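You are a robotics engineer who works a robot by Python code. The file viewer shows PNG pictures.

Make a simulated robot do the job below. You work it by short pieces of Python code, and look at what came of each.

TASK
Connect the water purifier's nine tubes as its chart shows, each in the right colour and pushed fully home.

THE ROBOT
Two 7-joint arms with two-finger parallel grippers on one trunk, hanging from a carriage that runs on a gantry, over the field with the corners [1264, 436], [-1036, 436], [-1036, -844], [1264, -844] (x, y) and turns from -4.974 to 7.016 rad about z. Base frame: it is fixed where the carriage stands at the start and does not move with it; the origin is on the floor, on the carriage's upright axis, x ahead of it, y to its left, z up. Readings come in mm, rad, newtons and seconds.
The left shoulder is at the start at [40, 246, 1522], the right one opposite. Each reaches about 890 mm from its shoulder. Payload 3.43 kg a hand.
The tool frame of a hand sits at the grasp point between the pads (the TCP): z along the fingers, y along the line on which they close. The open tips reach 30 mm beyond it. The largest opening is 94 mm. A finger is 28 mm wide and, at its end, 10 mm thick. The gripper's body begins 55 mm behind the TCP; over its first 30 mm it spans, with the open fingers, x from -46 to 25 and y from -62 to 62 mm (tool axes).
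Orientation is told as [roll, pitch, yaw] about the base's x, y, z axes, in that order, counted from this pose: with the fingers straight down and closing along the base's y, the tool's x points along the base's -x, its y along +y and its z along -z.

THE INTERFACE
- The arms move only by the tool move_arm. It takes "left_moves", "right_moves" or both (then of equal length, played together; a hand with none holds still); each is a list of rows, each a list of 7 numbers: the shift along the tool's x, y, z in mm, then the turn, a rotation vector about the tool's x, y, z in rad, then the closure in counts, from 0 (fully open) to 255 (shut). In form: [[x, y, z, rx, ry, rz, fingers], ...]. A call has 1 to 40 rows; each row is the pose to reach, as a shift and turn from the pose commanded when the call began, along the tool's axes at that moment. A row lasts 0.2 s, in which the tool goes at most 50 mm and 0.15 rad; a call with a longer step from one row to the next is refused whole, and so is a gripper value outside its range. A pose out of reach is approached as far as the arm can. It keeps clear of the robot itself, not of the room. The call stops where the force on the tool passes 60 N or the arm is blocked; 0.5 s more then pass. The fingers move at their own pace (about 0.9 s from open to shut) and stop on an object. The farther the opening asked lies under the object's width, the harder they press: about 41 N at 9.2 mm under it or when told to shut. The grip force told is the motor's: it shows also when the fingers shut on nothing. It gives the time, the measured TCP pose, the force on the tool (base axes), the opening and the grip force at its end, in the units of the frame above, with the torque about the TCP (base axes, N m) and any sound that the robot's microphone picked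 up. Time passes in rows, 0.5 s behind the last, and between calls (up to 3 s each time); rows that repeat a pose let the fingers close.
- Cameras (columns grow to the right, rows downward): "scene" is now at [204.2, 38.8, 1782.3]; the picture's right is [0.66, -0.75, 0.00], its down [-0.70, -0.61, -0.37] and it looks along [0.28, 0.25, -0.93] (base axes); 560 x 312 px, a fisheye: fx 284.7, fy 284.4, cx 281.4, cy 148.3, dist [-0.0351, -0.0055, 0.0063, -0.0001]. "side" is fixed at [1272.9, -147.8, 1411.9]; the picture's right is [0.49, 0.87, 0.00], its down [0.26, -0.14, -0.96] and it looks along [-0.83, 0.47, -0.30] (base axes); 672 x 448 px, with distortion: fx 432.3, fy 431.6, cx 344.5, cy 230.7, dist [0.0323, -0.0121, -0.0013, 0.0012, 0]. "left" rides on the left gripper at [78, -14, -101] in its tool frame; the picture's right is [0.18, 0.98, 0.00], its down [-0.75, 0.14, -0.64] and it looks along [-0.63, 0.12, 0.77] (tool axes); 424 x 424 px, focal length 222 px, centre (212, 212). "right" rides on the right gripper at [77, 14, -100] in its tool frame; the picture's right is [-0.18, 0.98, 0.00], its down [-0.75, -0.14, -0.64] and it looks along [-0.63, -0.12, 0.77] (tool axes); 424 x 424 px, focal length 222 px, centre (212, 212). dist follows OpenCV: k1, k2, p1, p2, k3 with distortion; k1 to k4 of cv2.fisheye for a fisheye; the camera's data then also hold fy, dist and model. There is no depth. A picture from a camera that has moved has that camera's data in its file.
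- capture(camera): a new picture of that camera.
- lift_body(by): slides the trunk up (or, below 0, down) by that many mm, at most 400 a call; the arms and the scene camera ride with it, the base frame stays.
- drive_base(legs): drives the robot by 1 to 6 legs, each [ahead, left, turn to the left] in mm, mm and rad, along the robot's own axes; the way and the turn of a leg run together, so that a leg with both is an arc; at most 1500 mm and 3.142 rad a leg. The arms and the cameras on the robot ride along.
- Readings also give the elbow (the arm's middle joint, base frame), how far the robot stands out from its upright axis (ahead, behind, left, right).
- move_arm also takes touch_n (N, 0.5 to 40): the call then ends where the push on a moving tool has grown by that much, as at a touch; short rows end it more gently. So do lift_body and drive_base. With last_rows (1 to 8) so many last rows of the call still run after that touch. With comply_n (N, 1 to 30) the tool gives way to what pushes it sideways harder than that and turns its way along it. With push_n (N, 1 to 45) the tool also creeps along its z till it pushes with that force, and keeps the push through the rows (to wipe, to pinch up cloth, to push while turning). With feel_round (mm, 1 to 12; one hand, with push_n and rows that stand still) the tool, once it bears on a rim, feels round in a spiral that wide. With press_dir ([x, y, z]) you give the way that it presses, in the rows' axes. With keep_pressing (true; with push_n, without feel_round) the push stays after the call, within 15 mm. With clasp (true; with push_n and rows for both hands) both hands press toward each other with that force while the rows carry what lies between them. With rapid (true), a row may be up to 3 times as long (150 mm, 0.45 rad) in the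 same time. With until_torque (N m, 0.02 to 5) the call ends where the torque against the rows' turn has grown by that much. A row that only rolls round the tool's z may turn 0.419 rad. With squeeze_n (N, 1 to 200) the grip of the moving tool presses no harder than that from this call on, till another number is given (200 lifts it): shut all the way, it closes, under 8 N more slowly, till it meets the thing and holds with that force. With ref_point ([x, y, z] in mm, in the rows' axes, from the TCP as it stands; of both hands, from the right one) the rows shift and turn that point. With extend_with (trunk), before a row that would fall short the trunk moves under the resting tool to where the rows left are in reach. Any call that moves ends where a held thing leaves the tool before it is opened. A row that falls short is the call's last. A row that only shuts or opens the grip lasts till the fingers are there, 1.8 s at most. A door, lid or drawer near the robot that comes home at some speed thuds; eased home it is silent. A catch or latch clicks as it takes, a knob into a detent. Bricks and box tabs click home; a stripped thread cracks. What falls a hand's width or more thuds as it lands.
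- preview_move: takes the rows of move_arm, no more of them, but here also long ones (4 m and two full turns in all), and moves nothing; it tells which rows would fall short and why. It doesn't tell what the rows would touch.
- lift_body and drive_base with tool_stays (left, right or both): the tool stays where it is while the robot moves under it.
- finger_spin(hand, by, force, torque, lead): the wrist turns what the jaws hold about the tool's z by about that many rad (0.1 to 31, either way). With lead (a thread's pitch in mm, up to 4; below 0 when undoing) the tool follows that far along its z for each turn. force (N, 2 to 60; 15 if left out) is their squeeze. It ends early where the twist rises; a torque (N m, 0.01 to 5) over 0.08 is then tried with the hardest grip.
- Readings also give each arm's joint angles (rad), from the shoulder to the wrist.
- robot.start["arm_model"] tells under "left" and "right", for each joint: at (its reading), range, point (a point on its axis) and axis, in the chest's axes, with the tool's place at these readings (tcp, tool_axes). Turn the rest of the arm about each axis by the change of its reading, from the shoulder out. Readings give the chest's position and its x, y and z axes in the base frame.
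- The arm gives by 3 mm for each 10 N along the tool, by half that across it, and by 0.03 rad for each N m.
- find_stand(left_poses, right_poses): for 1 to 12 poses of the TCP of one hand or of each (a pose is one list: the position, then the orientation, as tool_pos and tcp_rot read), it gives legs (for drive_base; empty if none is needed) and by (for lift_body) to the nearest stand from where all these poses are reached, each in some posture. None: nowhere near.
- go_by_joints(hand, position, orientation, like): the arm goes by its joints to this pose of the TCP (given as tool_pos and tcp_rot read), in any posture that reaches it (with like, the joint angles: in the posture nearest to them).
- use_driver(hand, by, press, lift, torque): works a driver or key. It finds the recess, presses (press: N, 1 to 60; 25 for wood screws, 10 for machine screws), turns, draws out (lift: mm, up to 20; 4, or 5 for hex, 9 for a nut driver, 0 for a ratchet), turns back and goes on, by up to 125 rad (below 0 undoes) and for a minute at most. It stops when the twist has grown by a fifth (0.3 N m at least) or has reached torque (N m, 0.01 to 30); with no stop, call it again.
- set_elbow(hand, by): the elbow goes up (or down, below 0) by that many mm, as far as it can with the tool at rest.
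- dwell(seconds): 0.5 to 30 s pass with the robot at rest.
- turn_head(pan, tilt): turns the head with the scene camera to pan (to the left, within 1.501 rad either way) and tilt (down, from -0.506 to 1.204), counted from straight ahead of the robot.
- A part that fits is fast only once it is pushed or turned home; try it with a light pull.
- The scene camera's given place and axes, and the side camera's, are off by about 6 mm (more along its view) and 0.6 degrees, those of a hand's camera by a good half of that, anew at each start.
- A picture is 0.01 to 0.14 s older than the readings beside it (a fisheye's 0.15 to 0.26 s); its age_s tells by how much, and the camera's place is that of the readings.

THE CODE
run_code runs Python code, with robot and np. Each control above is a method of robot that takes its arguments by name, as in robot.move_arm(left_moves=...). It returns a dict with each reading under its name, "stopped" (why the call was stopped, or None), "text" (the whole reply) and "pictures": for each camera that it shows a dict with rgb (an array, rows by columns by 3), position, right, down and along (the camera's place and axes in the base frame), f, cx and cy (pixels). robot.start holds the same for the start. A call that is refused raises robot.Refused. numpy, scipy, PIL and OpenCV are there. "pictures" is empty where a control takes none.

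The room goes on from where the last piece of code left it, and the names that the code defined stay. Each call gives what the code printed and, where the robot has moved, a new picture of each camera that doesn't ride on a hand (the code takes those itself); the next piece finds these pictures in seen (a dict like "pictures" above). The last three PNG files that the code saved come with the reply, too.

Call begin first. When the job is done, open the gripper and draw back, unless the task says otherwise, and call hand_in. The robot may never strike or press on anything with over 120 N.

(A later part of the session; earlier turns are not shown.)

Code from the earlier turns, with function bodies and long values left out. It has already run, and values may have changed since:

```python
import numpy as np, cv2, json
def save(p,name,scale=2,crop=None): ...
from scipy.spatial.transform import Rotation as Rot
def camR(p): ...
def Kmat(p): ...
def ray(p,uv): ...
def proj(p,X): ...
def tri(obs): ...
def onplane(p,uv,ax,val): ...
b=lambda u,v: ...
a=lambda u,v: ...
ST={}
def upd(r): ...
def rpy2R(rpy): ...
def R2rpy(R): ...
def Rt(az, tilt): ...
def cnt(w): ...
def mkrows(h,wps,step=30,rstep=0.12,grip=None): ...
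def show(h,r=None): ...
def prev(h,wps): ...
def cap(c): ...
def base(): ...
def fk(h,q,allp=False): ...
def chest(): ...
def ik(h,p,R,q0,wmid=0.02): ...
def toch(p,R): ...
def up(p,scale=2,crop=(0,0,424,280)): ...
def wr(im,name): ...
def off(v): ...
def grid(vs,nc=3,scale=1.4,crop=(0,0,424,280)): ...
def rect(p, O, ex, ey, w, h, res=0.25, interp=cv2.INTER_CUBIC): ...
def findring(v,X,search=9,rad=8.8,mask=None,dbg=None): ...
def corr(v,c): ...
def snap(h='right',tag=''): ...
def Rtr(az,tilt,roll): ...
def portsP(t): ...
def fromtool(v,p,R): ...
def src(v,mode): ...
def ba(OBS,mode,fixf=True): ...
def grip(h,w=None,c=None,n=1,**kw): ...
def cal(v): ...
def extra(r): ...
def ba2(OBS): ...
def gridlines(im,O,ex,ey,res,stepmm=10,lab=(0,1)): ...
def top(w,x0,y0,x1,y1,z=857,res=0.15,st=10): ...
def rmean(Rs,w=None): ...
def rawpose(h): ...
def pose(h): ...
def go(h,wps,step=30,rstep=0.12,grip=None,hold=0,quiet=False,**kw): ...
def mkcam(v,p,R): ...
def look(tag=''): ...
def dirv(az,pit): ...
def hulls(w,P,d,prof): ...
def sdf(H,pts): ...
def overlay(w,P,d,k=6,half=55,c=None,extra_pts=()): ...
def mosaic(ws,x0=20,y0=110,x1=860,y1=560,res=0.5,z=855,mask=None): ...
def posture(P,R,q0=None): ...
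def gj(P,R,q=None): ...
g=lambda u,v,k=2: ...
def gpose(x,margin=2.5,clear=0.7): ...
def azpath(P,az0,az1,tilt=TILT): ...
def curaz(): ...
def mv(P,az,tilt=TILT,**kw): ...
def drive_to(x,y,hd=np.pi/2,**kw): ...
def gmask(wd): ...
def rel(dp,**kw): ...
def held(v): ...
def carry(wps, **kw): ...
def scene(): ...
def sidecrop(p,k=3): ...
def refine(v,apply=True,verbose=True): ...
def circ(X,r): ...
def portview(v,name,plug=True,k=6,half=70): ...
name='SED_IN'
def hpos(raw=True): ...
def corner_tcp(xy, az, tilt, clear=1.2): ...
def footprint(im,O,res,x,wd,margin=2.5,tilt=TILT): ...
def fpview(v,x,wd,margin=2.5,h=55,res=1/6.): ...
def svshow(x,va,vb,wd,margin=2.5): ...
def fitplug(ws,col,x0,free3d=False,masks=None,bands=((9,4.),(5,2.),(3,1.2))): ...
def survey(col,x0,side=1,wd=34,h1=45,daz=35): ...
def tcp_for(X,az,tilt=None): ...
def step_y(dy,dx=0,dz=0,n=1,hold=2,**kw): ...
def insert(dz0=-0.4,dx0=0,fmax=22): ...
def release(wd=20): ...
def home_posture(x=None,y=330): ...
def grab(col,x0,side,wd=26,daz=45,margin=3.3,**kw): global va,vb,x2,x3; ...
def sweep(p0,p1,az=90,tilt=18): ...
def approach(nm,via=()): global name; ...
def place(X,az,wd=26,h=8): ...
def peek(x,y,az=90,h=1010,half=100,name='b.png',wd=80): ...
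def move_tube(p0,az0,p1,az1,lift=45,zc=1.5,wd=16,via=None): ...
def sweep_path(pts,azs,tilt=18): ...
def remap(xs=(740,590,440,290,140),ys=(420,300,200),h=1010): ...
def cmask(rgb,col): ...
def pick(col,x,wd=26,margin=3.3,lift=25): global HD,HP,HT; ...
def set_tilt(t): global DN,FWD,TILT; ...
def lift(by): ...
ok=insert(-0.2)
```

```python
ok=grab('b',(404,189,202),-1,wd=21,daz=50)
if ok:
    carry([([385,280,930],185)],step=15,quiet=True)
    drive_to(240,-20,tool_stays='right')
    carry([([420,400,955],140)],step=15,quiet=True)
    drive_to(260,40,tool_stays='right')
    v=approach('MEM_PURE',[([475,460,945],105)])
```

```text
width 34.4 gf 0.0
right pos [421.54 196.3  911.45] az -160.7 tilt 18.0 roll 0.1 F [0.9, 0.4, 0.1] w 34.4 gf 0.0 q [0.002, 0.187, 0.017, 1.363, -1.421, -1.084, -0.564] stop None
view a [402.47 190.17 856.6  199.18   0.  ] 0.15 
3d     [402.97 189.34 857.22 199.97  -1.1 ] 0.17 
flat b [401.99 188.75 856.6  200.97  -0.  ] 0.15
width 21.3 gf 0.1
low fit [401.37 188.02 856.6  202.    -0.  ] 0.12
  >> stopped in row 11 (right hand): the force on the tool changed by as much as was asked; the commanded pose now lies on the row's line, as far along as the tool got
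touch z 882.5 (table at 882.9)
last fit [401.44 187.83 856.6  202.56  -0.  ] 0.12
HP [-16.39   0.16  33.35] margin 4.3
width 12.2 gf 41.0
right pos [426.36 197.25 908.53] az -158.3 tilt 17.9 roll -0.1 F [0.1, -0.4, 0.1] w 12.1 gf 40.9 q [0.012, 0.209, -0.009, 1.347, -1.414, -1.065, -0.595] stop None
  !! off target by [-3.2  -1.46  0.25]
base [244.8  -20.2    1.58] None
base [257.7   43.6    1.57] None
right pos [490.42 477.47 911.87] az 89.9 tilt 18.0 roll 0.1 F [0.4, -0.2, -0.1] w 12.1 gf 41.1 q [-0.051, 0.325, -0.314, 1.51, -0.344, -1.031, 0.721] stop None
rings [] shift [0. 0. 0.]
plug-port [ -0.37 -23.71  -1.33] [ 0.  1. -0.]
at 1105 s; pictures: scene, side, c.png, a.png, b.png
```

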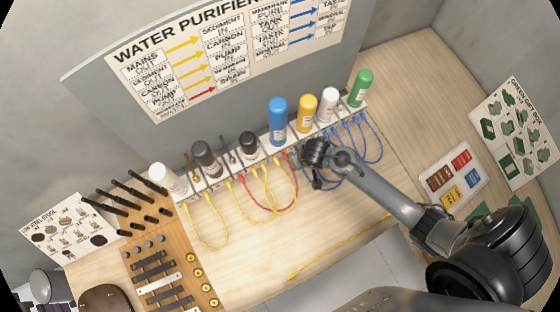

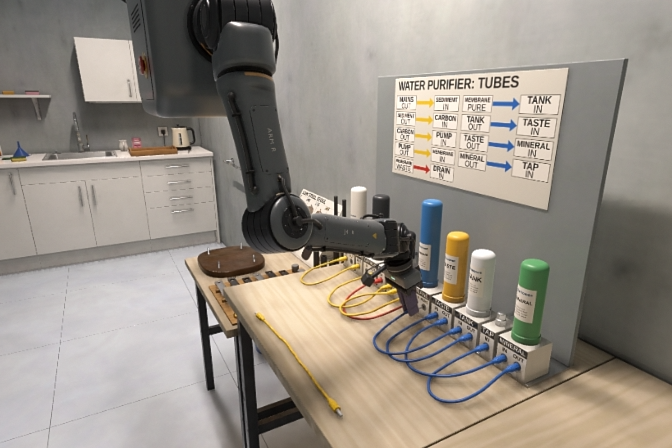

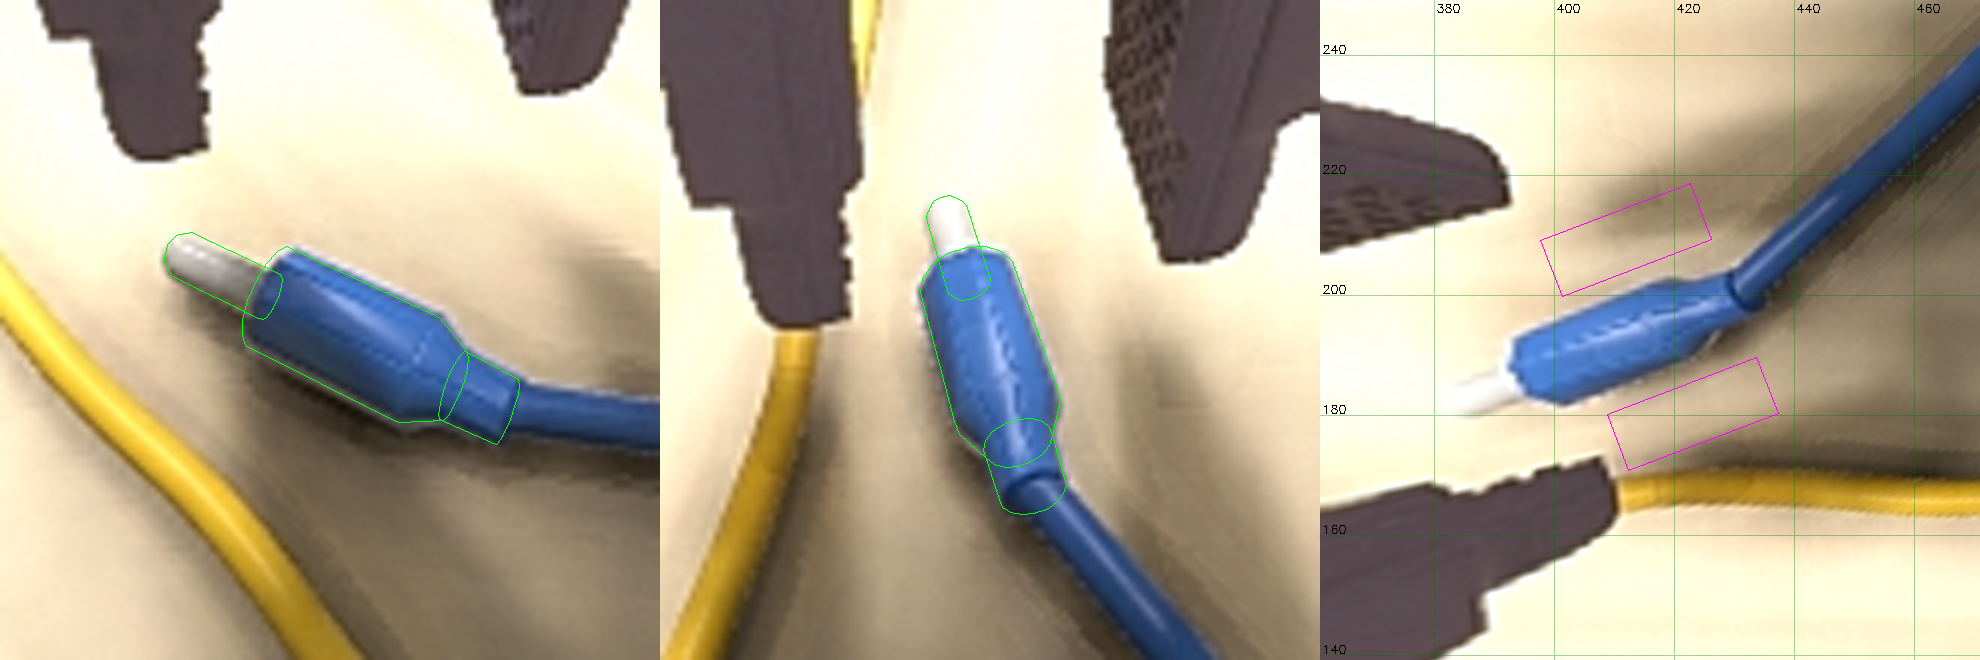

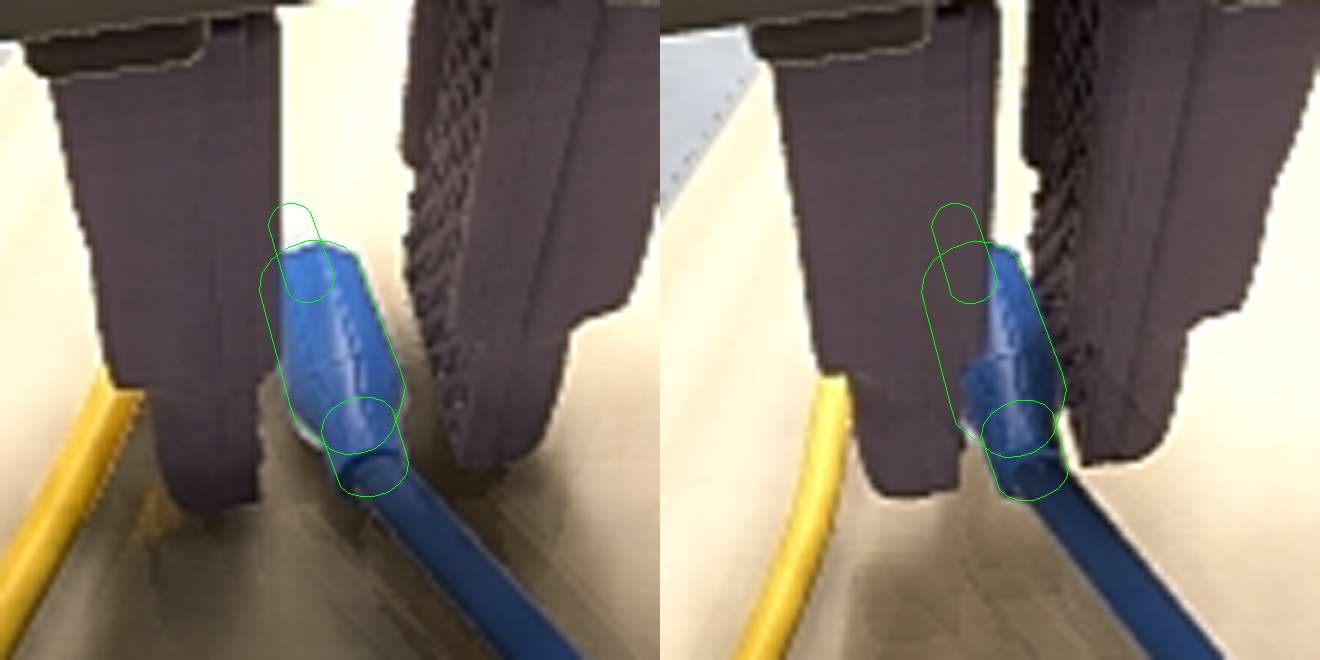

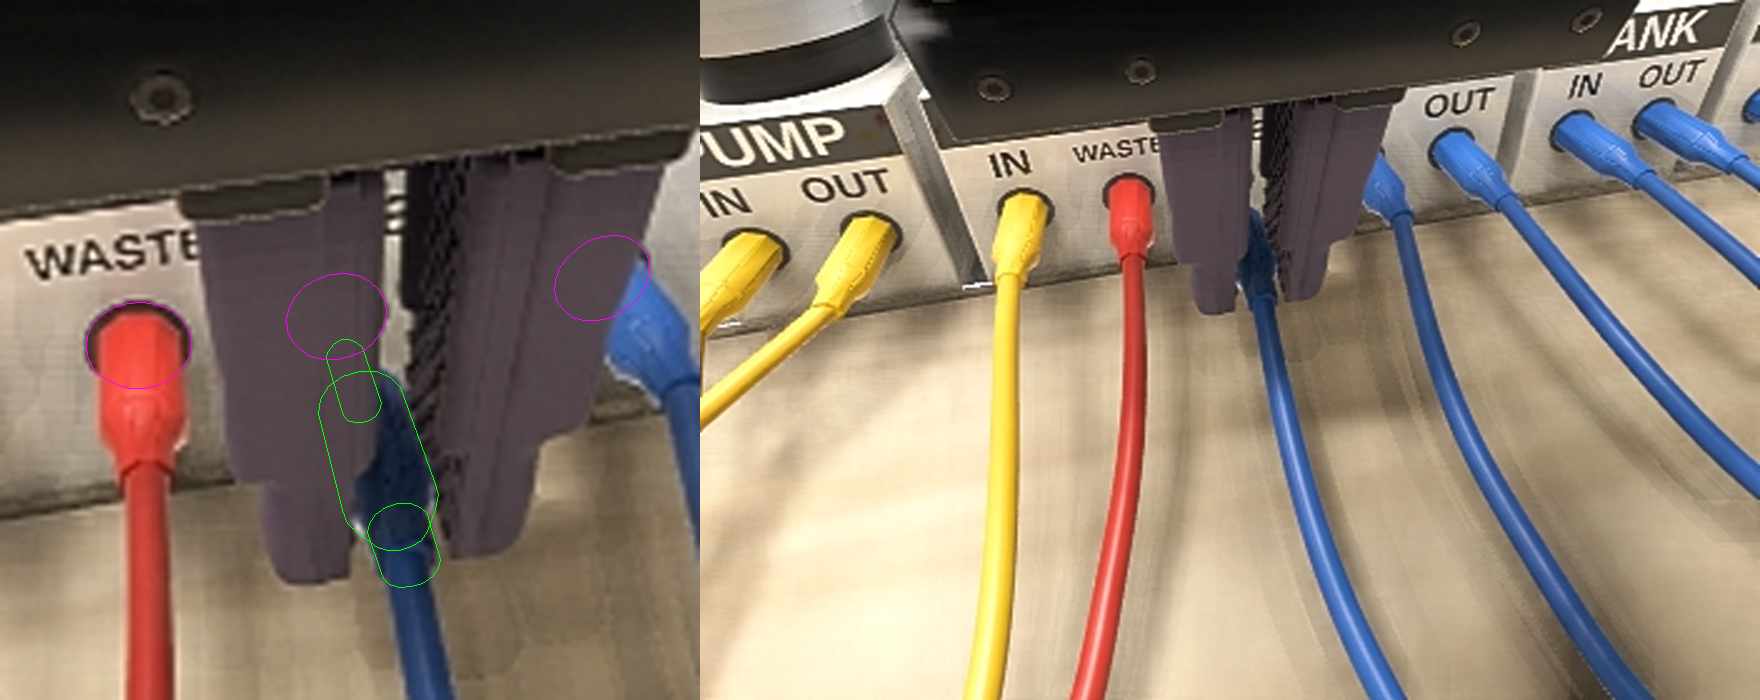

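```python
ok=insert(-0.3)
print(ok)
if ok: release(18)
```

```text
rel [  0.3 -15.7   0.2] F [0.3, -0.3, -0.1] Tx 0.01 w 12.1
  rel [  1.8 -15.   -1.4] F [-0.5, -1.1, -1.4] Tx -0.07 w 12.1
  rel [ -0.  -11.8  -1.8] F [0.2, -2.2, -4.6] Tx -0.23 w 12.1
  rel [  0.9 -11.4  -1.9] F [0.7, -3.4, -2.5] Tx -0.19 w 12.1
  rel [ 0.7 -7.7 -2.2] F [0.6, -2.7, -2.8] Tx -0.16 w 12.1
  rel [ 0.2 -6.9 -2.7] F [1.0, -5.6, -0.6] Tx -0.22 w 12.1
  rel [ 0.8 -6.  -1.1] F [0.8, -8.5, 0.9] Tx -0.24 w 12.1
  rel [ 0.5 -5.2 -2.3] F [-0.4, -11.1, 2.0] Tx -0.23 w 12.1
  rel [-0.7 -4.  -2.6] F [1.1, -14.0, 4.1] Tx -0.27 w 12.1
  rel [-0.7  0.2 -2. ] F [1.6, -12.9, 2.6] Tx -0.33 w 12.1 heard: snap
  rel [-0.6  0.1 -2. ] F [0.6, -15.3, 3.9] Tx -0.32 w 12.1
  rel [-0.7  0.2 -2.1] F [0.0, -1.9, -0.5] Tx -0.23 w 12.1
  rel [-0.7  0.2 -2.1] F [-1.2, -3.5, 2.9] Tx -0.19 w 12.1
  rel [-0.7  0.1 -2.1] F [0.8, 2.3, -1.5] Tx -0.11 w 12.1
  rel [-0.7  0.1 -2.1] F [0.2, 0.2, 0.7] Tx -0.09 w 12.1
  rel [ 0.8 -0.3 -3.2] F [-0.5, 8.3, -4.1] Tx -0.09 w 12.1
  rel [ 0.8 -0.2 -3.2] F [-0.2, 0.5, 0.0] Tx -0.06 w 12.1
SNAP; depth 0.1; pull 8.3 N moved -0.4
True
width 18.1 gf 0.1
at 1122 s; pictures: scene, side
```

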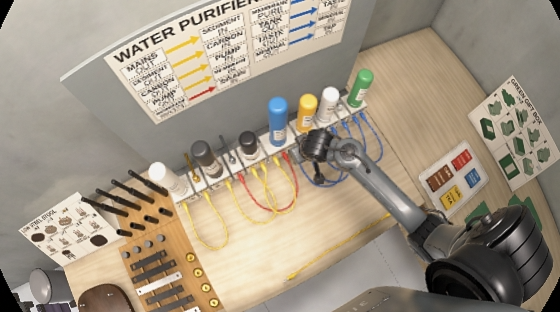

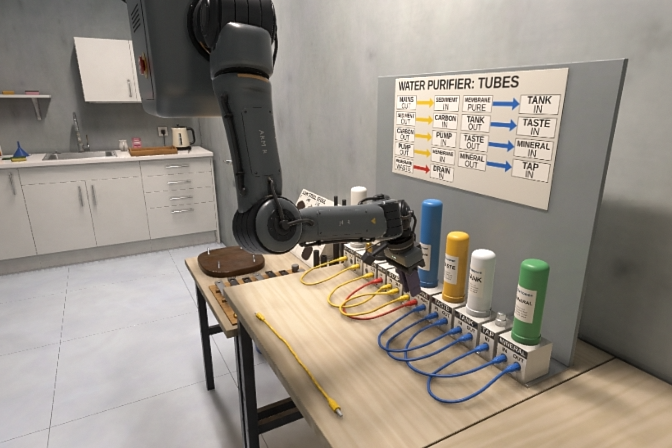

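```python
import inspect
mv([400,380,1000],90)
drive_to(60,-150)
peek(268,160,90)
```

```text
right pos [ 399.72  379.84 1000.4 ] az 89.9 tilt 18.1 roll -0.0 F [-0.3, 0.2, -0.4] w 18.1 gf 0.0 q [-0.19, 0.45, -0.602, 1.991, -0.154, -1.328, 0.89] stop None
base [  59.4  -153.2     1.58] None
width 80.2 gf 0.0
at 1128 s; pictures: scene, side, b.png
```

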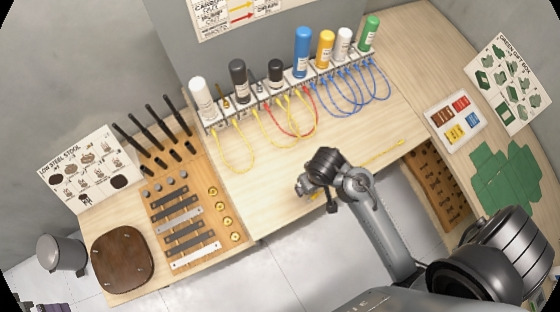

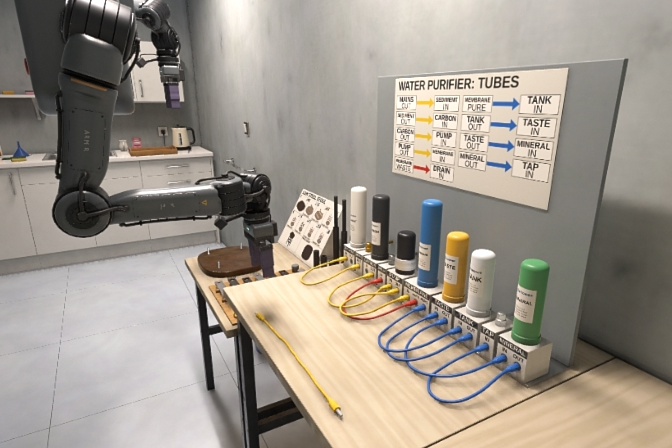

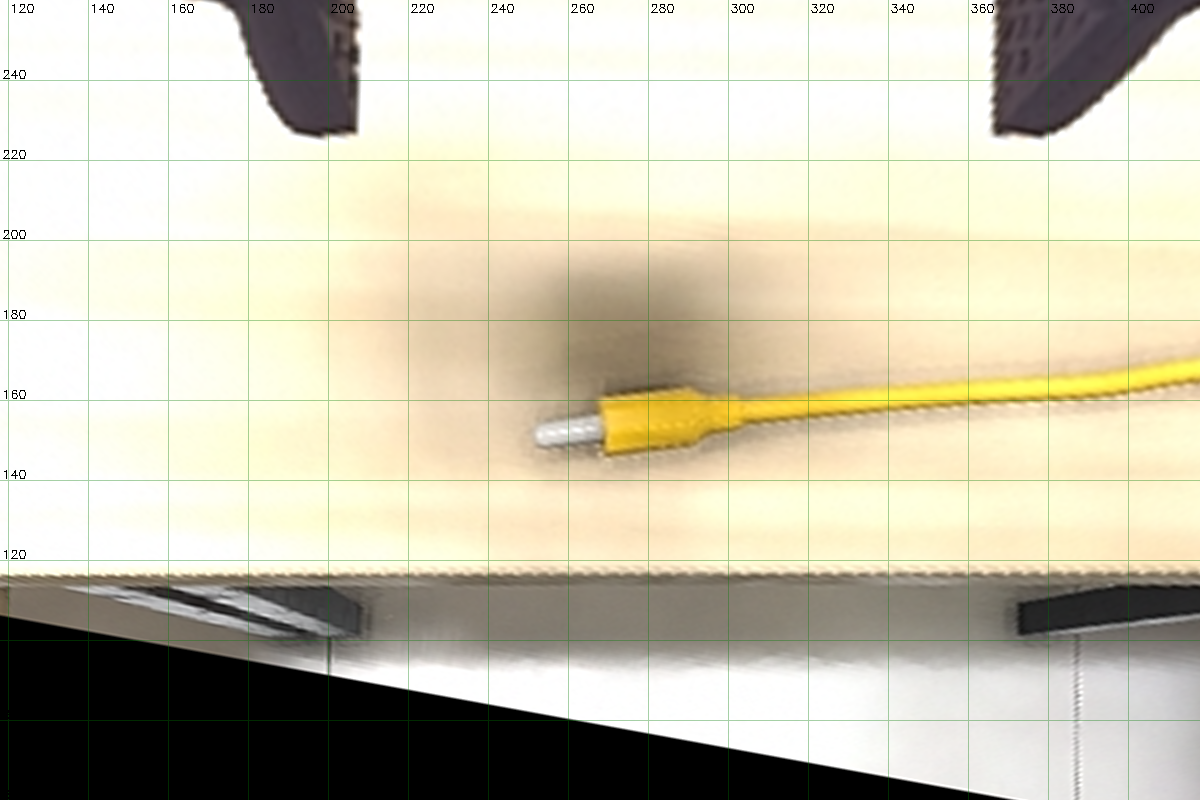

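```python
r=grab('y',(269,153.3,187),-1,daz=50)
print(r)
```

```text
width 34.1 gf 0.1
right pos [288.04 154.73 911.77] az -173.8 tilt 18.0 roll 0.1 F [0.4, -0.4, -0.8] w 34.1 gf 0.1 q [-0.099, 0.447, -0.194, 1.531, -1.25, -0.798, -0.251] stop None
view a [267.43 152.65 856.6  186.19  -0.  ] 0.27 
3d     [268.36 152.09 857.61 185.67  -1.39] 0.21 
flat b [267.59 152.13 856.6  186.13  -0.  ] 0.15
width 25.9 gf 0.0
low fit [267.37 152.16 856.6  186.44  -0.  ] 0.17
  >> stopped in row 11 (right hand): the force on the tool changed by as much as was asked; the commanded pose now lies on the row's line, as far along as the tool got
touch z 882.6 (table at 882.9)
last fit [267.79 152.38 856.6  186.38  -0.  ] 0.19
HP [-16.41   0.32  33.33] margin 2.2
width 12.0 gf 41.0
right pos [293.68 154.42 908.08] az -173.7 tilt 17.9 roll 0.1 F [0.7, 0.9, 0.1] w 12.0 gf 41.2 q [-0.106, 0.447, -0.182, 1.517, -1.239, -0.792, -0.278] stop None
True
at 1141 s; pictures: scene, side, c.png, a.png
```

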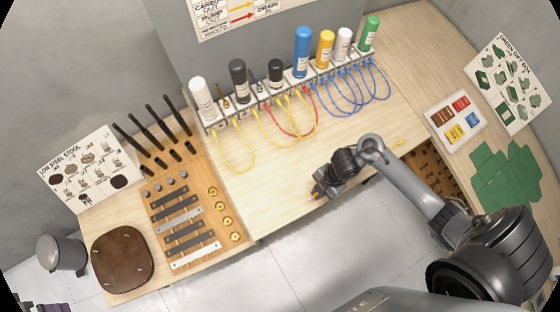

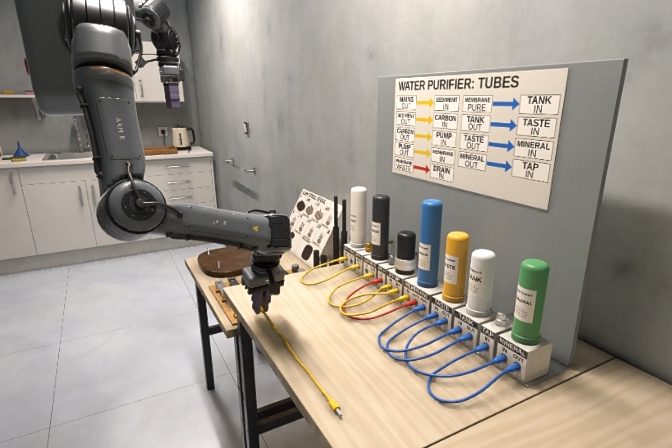

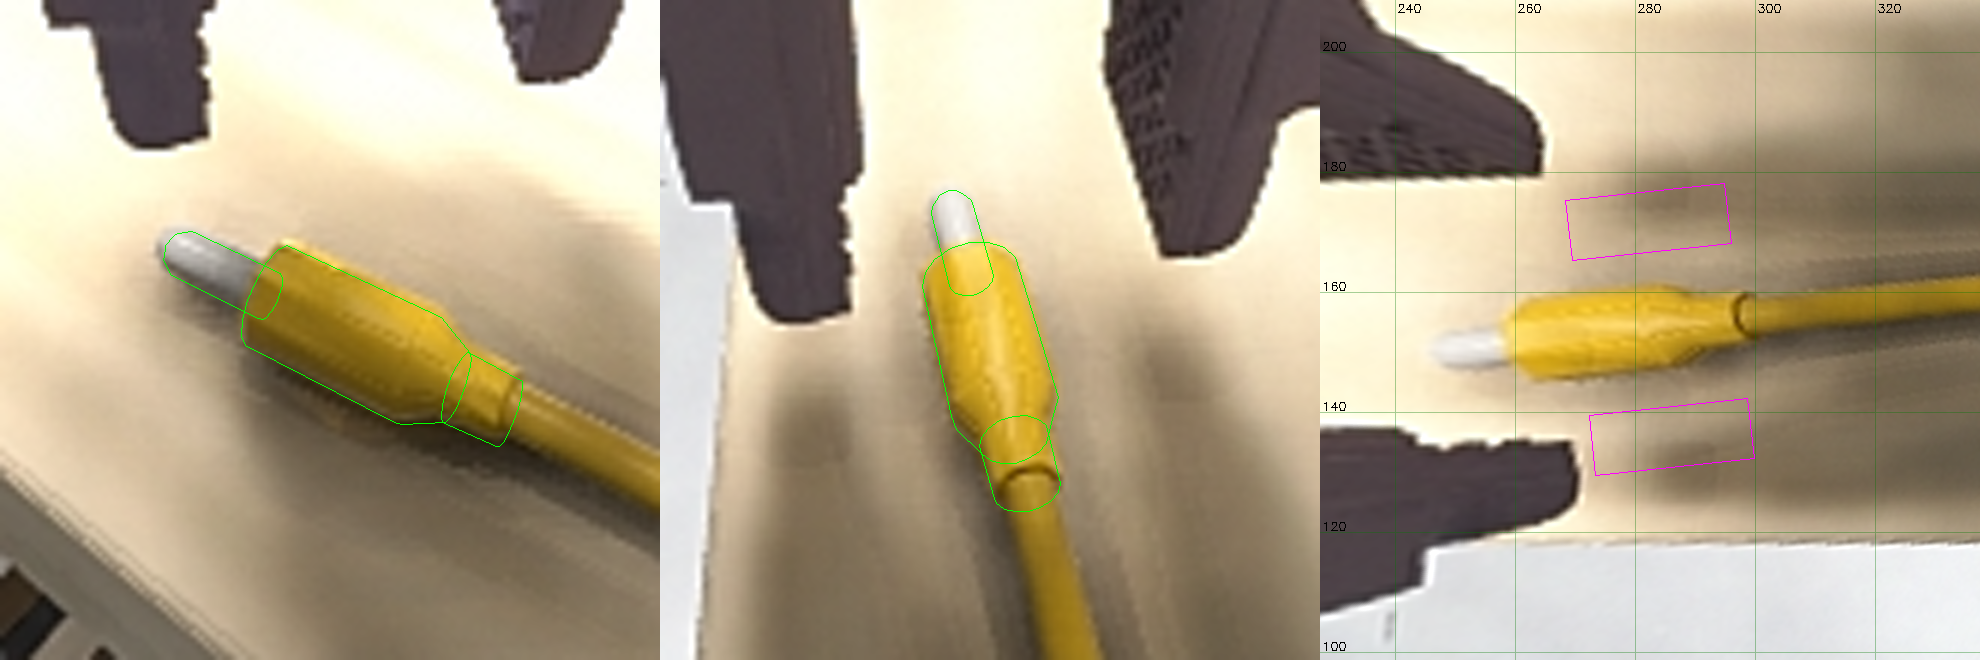

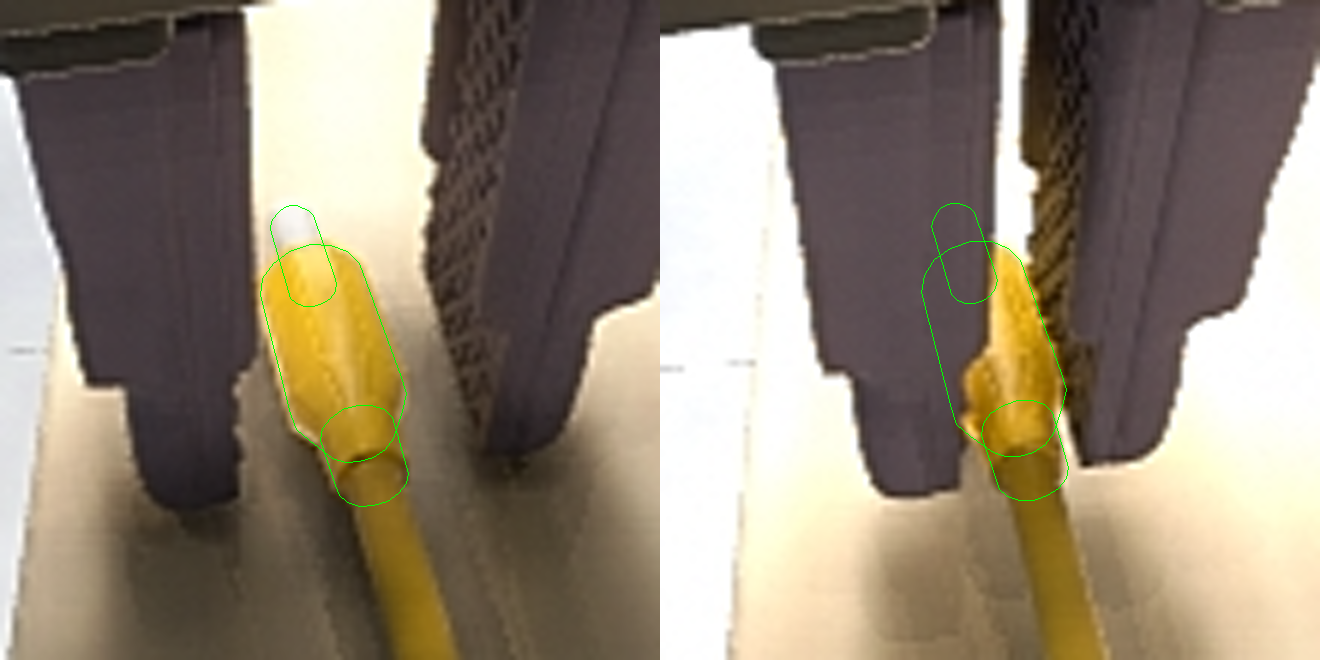

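```python
carry([(np.array([250,200,895.]),165),(np.array([205,270,915.]),140)],step=15)
drive_to(-50,35,tool_stays='right')
carry([(np.array([160,340,935.]),115),(np.array([125,420,935.]),95)],step=15)
```

```text
right pos [225.03 253.33 941.86] az 140.0 tilt 18.0 roll -0.0 F [-0.3, 0.2, 0.4] w 12.0 gf 40.7 q [-0.058, 0.199, -0.147, 1.571, -0.876, -1.063, 0.171] stop None
base [-47.2   34.7    1.57] None
right pos [127.31 394.71 961.38] az 95.1 tilt 18.0 roll -0.0 F [0.3, -0.1, 0.1] w 12.0 gf 40.9 q [-0.302, 0.227, -0.344, 1.857, -0.003, -1.199, 0.328] stop None
at 1151 s; pictures: scene, side
```

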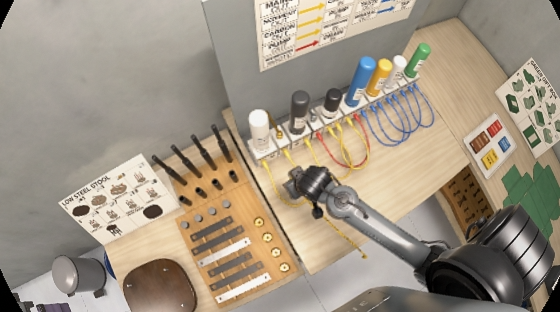

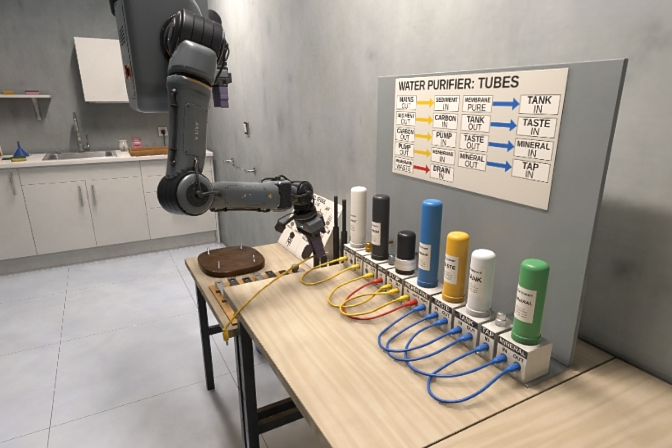

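```python
carry([(np.array([125,420,990.]),100),(np.array([125,440,1030.]),125)],step=12)
v=cap('scene'); wr(up(v,2) if True else None,'a.png')
```

```text
right pos [ 140.4   418.91 1056.7 ] az 125.1 tilt 18.0 roll -0.1 F [-0.4, 0.0, 1.2] w 12.0 gf 41.6 q [-0.279, -0.218, 0.003, 2.063, 0.223, -1.529, -0.929] stop None
  >> the right upper arm leant on something, up to 29 N
at 1156 s; pictures: scene, side, a.png
```

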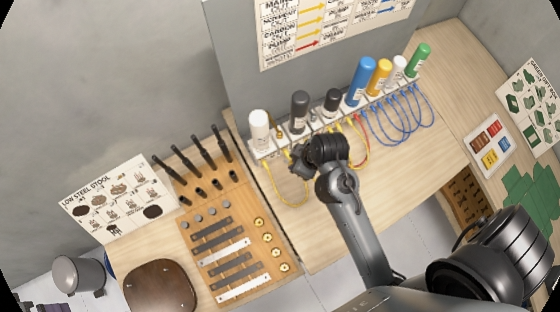

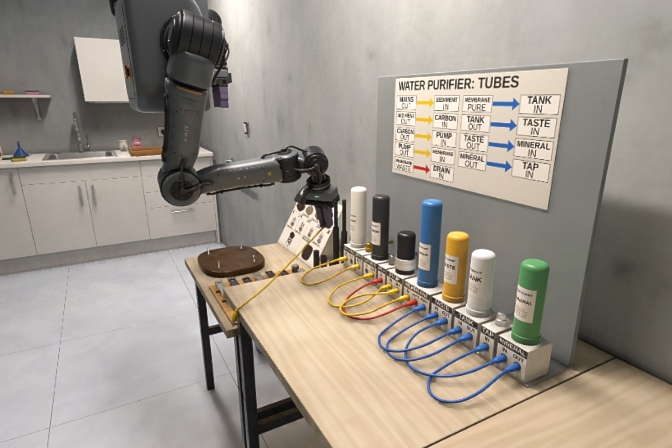

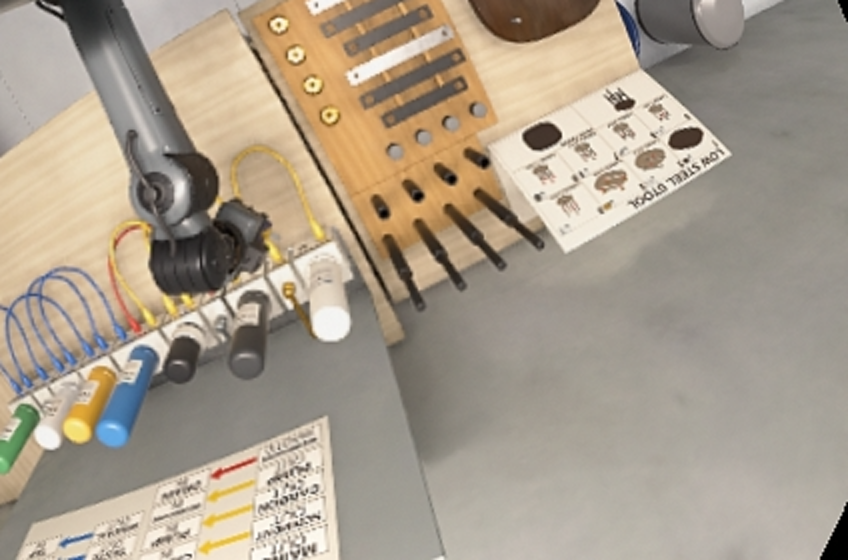

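```python
carry([(np.array([125,420,990.]),100)],step=20)
r=robot.dwell(seconds=0.5)
print(r['text'])
```

```text
right pos [ 128.66  394.61 1017.06] az 100.0 tilt 18.0 roll 0.0 F [0.0, -0.2, -0.5] w 12.0 gf 41.0 q [-0.354, -0.052, -0.255, 2.005, 0.592, -1.314, -0.569] stop None
  >> the right upper arm leant on something, up to 30 N
time_s: 1158.8
left_tool_pos: [-477.6, 285.3, 1399.9]
left_tcp_rot: [0.001, 0.001, 1.573]
left_ft_force: [-0.9, 0.4, 0.0]
left_mean force: [-0.13, -0.08, -0.41]
left_wrist_torque: [0.01, -0.04, 0.01]
left_width: 93.8
left_grip_force: 0.1
left_joint angles: [0.483, 2.229, -0.309, 2.457, -1.243, 0.548, 2.286]
left_elbow: [-564.6, 9.9, 1715.8]
right_tool_pos: [127.6, 394.9, 1017.8]
right_tcp_rot: [0.002, -0.312, 1.746]
right_ft_force: [0.0, -0.9, -0.6]
right_mean force: [0.16, 0.0, -0.08]
right_wrist_torque: [0.0, -0.01, 0.03]
right_width: 12.0
right_grip_force: 41.1
right_joint angles: [-0.354, -0.052, -0.255, 2.005, 0.59, -1.314, -0.571]
right_elbow: [174.4, -12.9, 1197.7]
trunk travel left (down, up): [-680.0, 101.0]
robot x, y, heading: [-47.1, 34.7, 1.568]
stands out: [387.0, 114.0, 604.0, 306.0]
chest position: [-47.2, 35.4, 1527.1]
chest axes: [[-0.0018, 1.0, 0.0], [-1.0, -0.0018, 0.0], [0.0, 0.0, 1.0]]
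head pan, tilt: [-0.501, 1.199]
at 1159 s; pictures: scene, side
```

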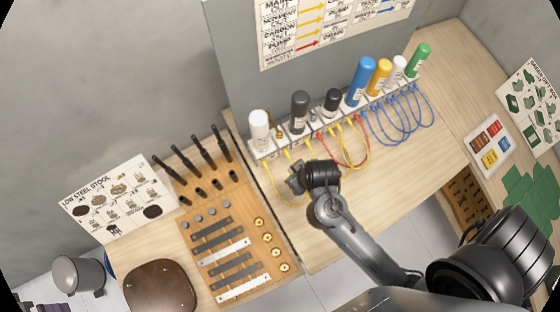

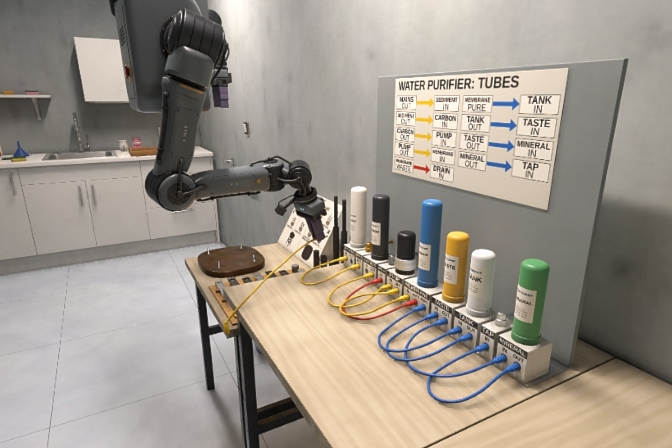

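```python
import types
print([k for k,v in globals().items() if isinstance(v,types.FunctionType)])
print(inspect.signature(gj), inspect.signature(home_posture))
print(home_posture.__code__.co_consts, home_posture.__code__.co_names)
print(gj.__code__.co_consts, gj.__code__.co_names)
print(robot.start['arm_model']['right'])
```

```text
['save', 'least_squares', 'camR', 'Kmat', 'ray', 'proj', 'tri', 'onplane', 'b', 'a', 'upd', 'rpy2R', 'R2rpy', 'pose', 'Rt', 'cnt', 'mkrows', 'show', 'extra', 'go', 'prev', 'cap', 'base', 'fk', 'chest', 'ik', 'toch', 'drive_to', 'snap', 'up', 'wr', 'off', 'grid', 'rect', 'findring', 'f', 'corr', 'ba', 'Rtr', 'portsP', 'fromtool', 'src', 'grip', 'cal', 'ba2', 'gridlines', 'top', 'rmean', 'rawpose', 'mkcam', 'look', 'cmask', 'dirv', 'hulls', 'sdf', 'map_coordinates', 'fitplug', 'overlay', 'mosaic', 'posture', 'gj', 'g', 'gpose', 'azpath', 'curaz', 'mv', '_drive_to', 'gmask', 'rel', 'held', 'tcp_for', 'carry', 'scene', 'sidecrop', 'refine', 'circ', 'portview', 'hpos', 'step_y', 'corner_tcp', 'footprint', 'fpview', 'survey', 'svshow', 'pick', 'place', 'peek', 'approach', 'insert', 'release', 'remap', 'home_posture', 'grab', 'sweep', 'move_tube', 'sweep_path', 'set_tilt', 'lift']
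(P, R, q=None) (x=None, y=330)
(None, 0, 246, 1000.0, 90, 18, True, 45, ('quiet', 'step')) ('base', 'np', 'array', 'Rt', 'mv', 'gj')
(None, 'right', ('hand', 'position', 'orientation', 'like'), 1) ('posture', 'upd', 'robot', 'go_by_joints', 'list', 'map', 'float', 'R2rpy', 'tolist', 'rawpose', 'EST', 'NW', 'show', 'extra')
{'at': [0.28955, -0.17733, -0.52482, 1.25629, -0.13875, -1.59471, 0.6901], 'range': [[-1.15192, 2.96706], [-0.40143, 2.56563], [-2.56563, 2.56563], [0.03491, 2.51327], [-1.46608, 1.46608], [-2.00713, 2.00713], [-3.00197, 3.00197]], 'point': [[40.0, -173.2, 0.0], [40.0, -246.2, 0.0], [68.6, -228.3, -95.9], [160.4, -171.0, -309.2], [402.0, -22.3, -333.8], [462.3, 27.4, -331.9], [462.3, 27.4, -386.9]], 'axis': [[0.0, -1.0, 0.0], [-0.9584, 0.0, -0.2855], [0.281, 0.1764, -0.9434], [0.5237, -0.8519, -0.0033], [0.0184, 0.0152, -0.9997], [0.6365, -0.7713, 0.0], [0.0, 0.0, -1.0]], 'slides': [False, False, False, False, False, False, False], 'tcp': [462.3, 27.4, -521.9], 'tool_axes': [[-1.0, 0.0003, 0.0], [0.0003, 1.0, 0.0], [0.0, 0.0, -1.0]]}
at 1159 s; pictures: none, as the robot has not moved
```

```python
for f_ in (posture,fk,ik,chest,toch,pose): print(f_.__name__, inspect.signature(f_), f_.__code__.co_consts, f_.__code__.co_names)
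P,R=pose('right')
print(P,R)
qq=posture(P,R); print(qq)
```

```text
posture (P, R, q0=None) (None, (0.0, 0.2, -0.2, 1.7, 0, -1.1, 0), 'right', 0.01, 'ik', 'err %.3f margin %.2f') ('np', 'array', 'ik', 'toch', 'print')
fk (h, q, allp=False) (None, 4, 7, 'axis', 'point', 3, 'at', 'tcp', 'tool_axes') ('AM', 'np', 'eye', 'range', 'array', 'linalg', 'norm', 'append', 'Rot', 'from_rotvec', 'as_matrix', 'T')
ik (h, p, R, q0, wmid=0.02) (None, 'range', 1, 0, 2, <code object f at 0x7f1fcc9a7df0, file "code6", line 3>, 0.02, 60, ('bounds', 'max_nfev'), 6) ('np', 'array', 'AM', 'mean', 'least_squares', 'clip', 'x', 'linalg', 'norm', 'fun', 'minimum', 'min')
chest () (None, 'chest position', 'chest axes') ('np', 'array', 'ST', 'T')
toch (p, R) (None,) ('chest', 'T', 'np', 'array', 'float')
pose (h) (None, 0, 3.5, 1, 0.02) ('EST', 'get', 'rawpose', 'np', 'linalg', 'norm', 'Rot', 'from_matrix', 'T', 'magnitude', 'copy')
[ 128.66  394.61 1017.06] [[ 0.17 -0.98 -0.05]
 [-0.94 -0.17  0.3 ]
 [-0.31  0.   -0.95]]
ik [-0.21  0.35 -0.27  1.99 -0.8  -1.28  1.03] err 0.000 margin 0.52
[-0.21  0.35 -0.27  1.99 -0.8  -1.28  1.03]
at 1159 s; pictures: none, as the robot has not moved
```

```python
q0=np.array([-0.354,-0.052,-0.255,2.005,0.59,-1.314,-0.571])
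C=chest(); print(C)
for t in np.linspace(0,1,6):
    o=fk('right',q0*(1-t)+qq*t)
    p=C[0]+C[1]@o[0] if np.shape(C[0])==(3,) else None
    Rr=C[1]@o[1]
    print(round(t,1),p, np.degrees(Rot.from_matrix(R.T@Rr).magnitude()))
```

```text
(array([ -47.3,   35.4, 1527.1]), array([[-0., -1.,  0.],
       [ 1., -0.,  0.],
       [ 0.,  0.,  1.]]))
0.0 [ 127.57  395.06 1017.3 ] 0.12290553652228313
0.2 [ 122.11  415.28 1024.92] 2.6782782097159155
0.4 [ 115.38  424.46 1028.94] 4.097304621295985
0.6 [ 111.67  422.96 1028.52] 4.1561277385284345
0.8 [ 115.01  412.25 1024.03] 2.794804426774774
1.0 [ 128.66  394.61 1017.06] 0.0031171265156634768
at 1159 s; pictures: none, as the robot has not moved
```

```python
gj(P,R,qq)
print(ST['right_elbow'])
v=cap('right'); wr(up(v,2),'a.png')
```

```text
right pos [ 129.6  394.4 1017.6] az 100.1 tilt 18.3 roll 0.2 F [0.1, 0.3, 0.4] w 12.0 gf 41.5 q [-0.229, 0.346, -0.265, 1.998, -0.752, -1.281, 0.981] stop None
[303.3, 34.1, 1206.4]
at 1162 s; pictures: scene, side, a.png
```

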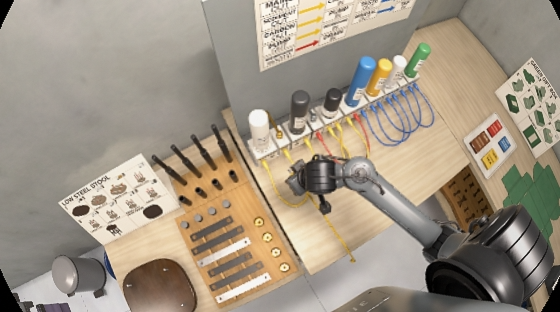

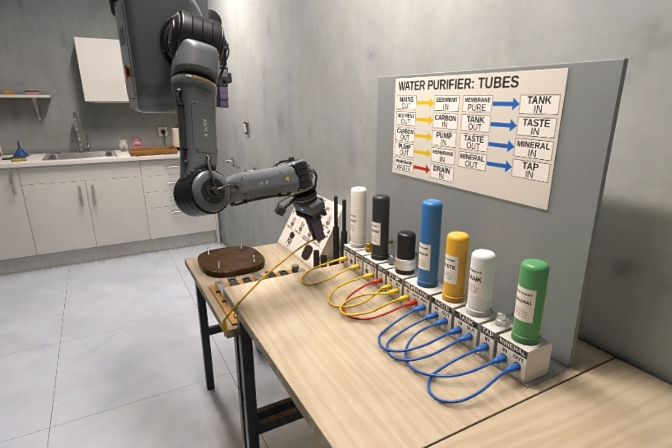

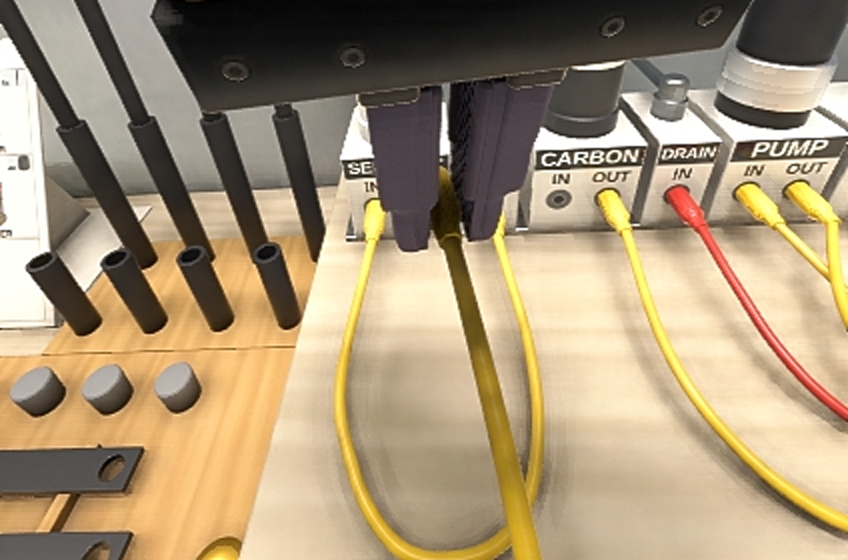

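```python
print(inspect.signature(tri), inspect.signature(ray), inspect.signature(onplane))
s1=seen['scene']; s2=seen['side']
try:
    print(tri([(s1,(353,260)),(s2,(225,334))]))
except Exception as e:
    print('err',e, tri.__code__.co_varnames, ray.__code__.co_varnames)
from PIL import Image
a_=cv2.resize(s2['rgb'][230:380,180:340],None,fx=5,fy=5,interpolation=cv2.INTER_CUBIC)
wr(a_,'a.png')
```

```text
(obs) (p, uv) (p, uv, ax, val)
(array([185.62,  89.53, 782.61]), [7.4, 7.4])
at 1162 s; pictures: a.png
```

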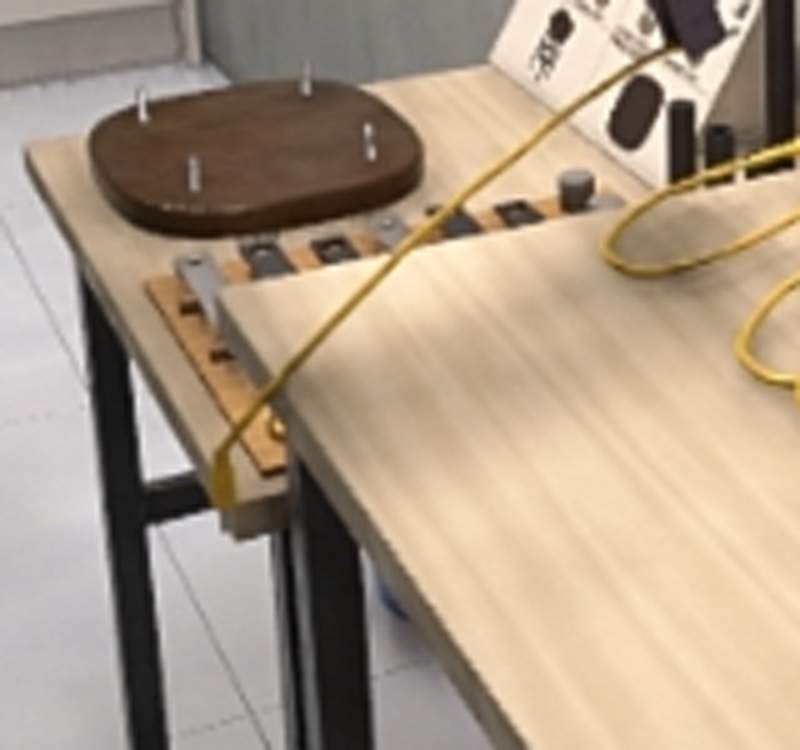

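```python
lift(90)
drive_to(-60,-60,tool_stays='right')
print(ST['right_elbow'], ST['right_joint angles'], ST['chest position'])
def safe_carry(wps,step=12):
    for w in wps:
        carry([w],step=step)
        q=ST['right_joint angles']
        if q[1]<0.12:
            print('elbow coming in, stop',q); return False
    return True
safe_carry([(np.array([165,410,1085.]),112),(np.array([205,395,1085.]),124),(np.array([245,380,1085.]),136),(np.array([285,365,1085.]),148)])
```

```text
right pos [ 128.8  395.1 1105.1] az 100.0 tilt 17.9 roll -0.2 F [0.9, 0.6, 0.2] w 12.0 gf 41.0 q [-0.22, 0.346, -0.272, 1.99, -0.754, -1.288, 0.984] stop None
[-770.0, 11.0]
base [-62.3  -59.1    1.57] None
[253.5, 16.5, 1286.8] [0.01, 0.213, -0.164, 1.735, -0.846, -1.3, 0.887] [-59.9, -59.8, 1617.0]
right pos [ 175.22  385.79 1111.38] az 112.0 tilt 18.0 roll 0.0 F [-0.1, 0.0, -0.5] w 12.0 gf 40.9 q [0.002, 0.176, 0.077, 1.723, -1.185, -1.239, 0.778] stop None
right pos [ 219.21  373.55 1111.98] az 124.0 tilt 17.9 roll 0.0 F [-0.7, -0.6, -0.9] w 12.0 gf 41.1 q [0.028, 0.264, 0.161, 1.676, -1.431, -1.105, 0.737] stop None
right pos [ 263.22  361.72 1111.14] az 136.1 tilt 18.1 roll 0.0 F [0.8, -1.0, 1.4] w 12.0 gf 41.5 q [0.021, 0.469, 0.105, 1.635, -1.45, -0.857, 0.616] stop None
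right pos [ 307.58  351.16 1111.86] az 148.0 tilt 18.0 roll 0.0 F [-0.5, -0.1, -0.4] w 12.0 gf 41.2 q [0.035, 0.66, 0.023, 1.566, -1.424, -0.637, 0.445] stop None
at 1173 s; pictures: scene, side
```

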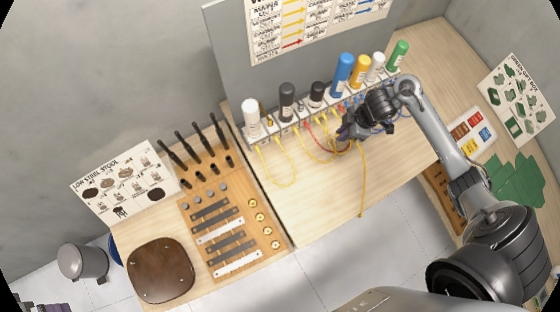

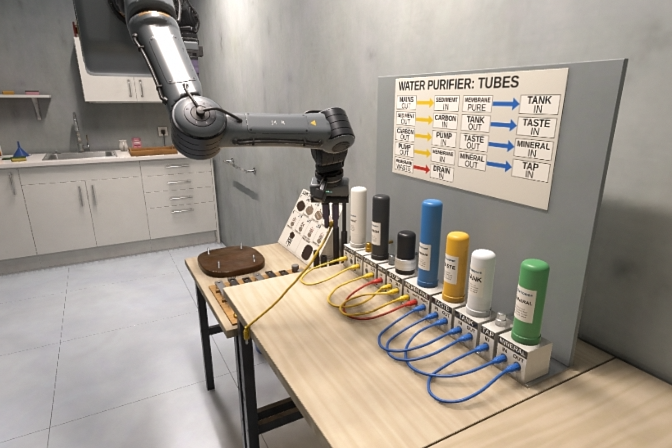

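```python
s1=seen['scene']; s2=seen['side']
print(tri([(s1,(361,215)),(s2,(246,334))]))
a_=cv2.resize(s2['rgb'][200:360,200:360],None,fx=5,fy=5,interpolation=cv2.INTER_CUBIC)
b_=cv2.resize(s1['rgb'][100:260,280:440],None,fx=5,fy=5,interpolation=cv2.INTER_CUBIC)
wr(np.hstack([a_,b_]),'a.png')
v=cap('right'); wr(up(v,2),'b.png')
```

```text
(array([295.82, 119.63, 832.03]), [8.4, 8.4])
at 1176 s; pictures: a.png, b.png
```

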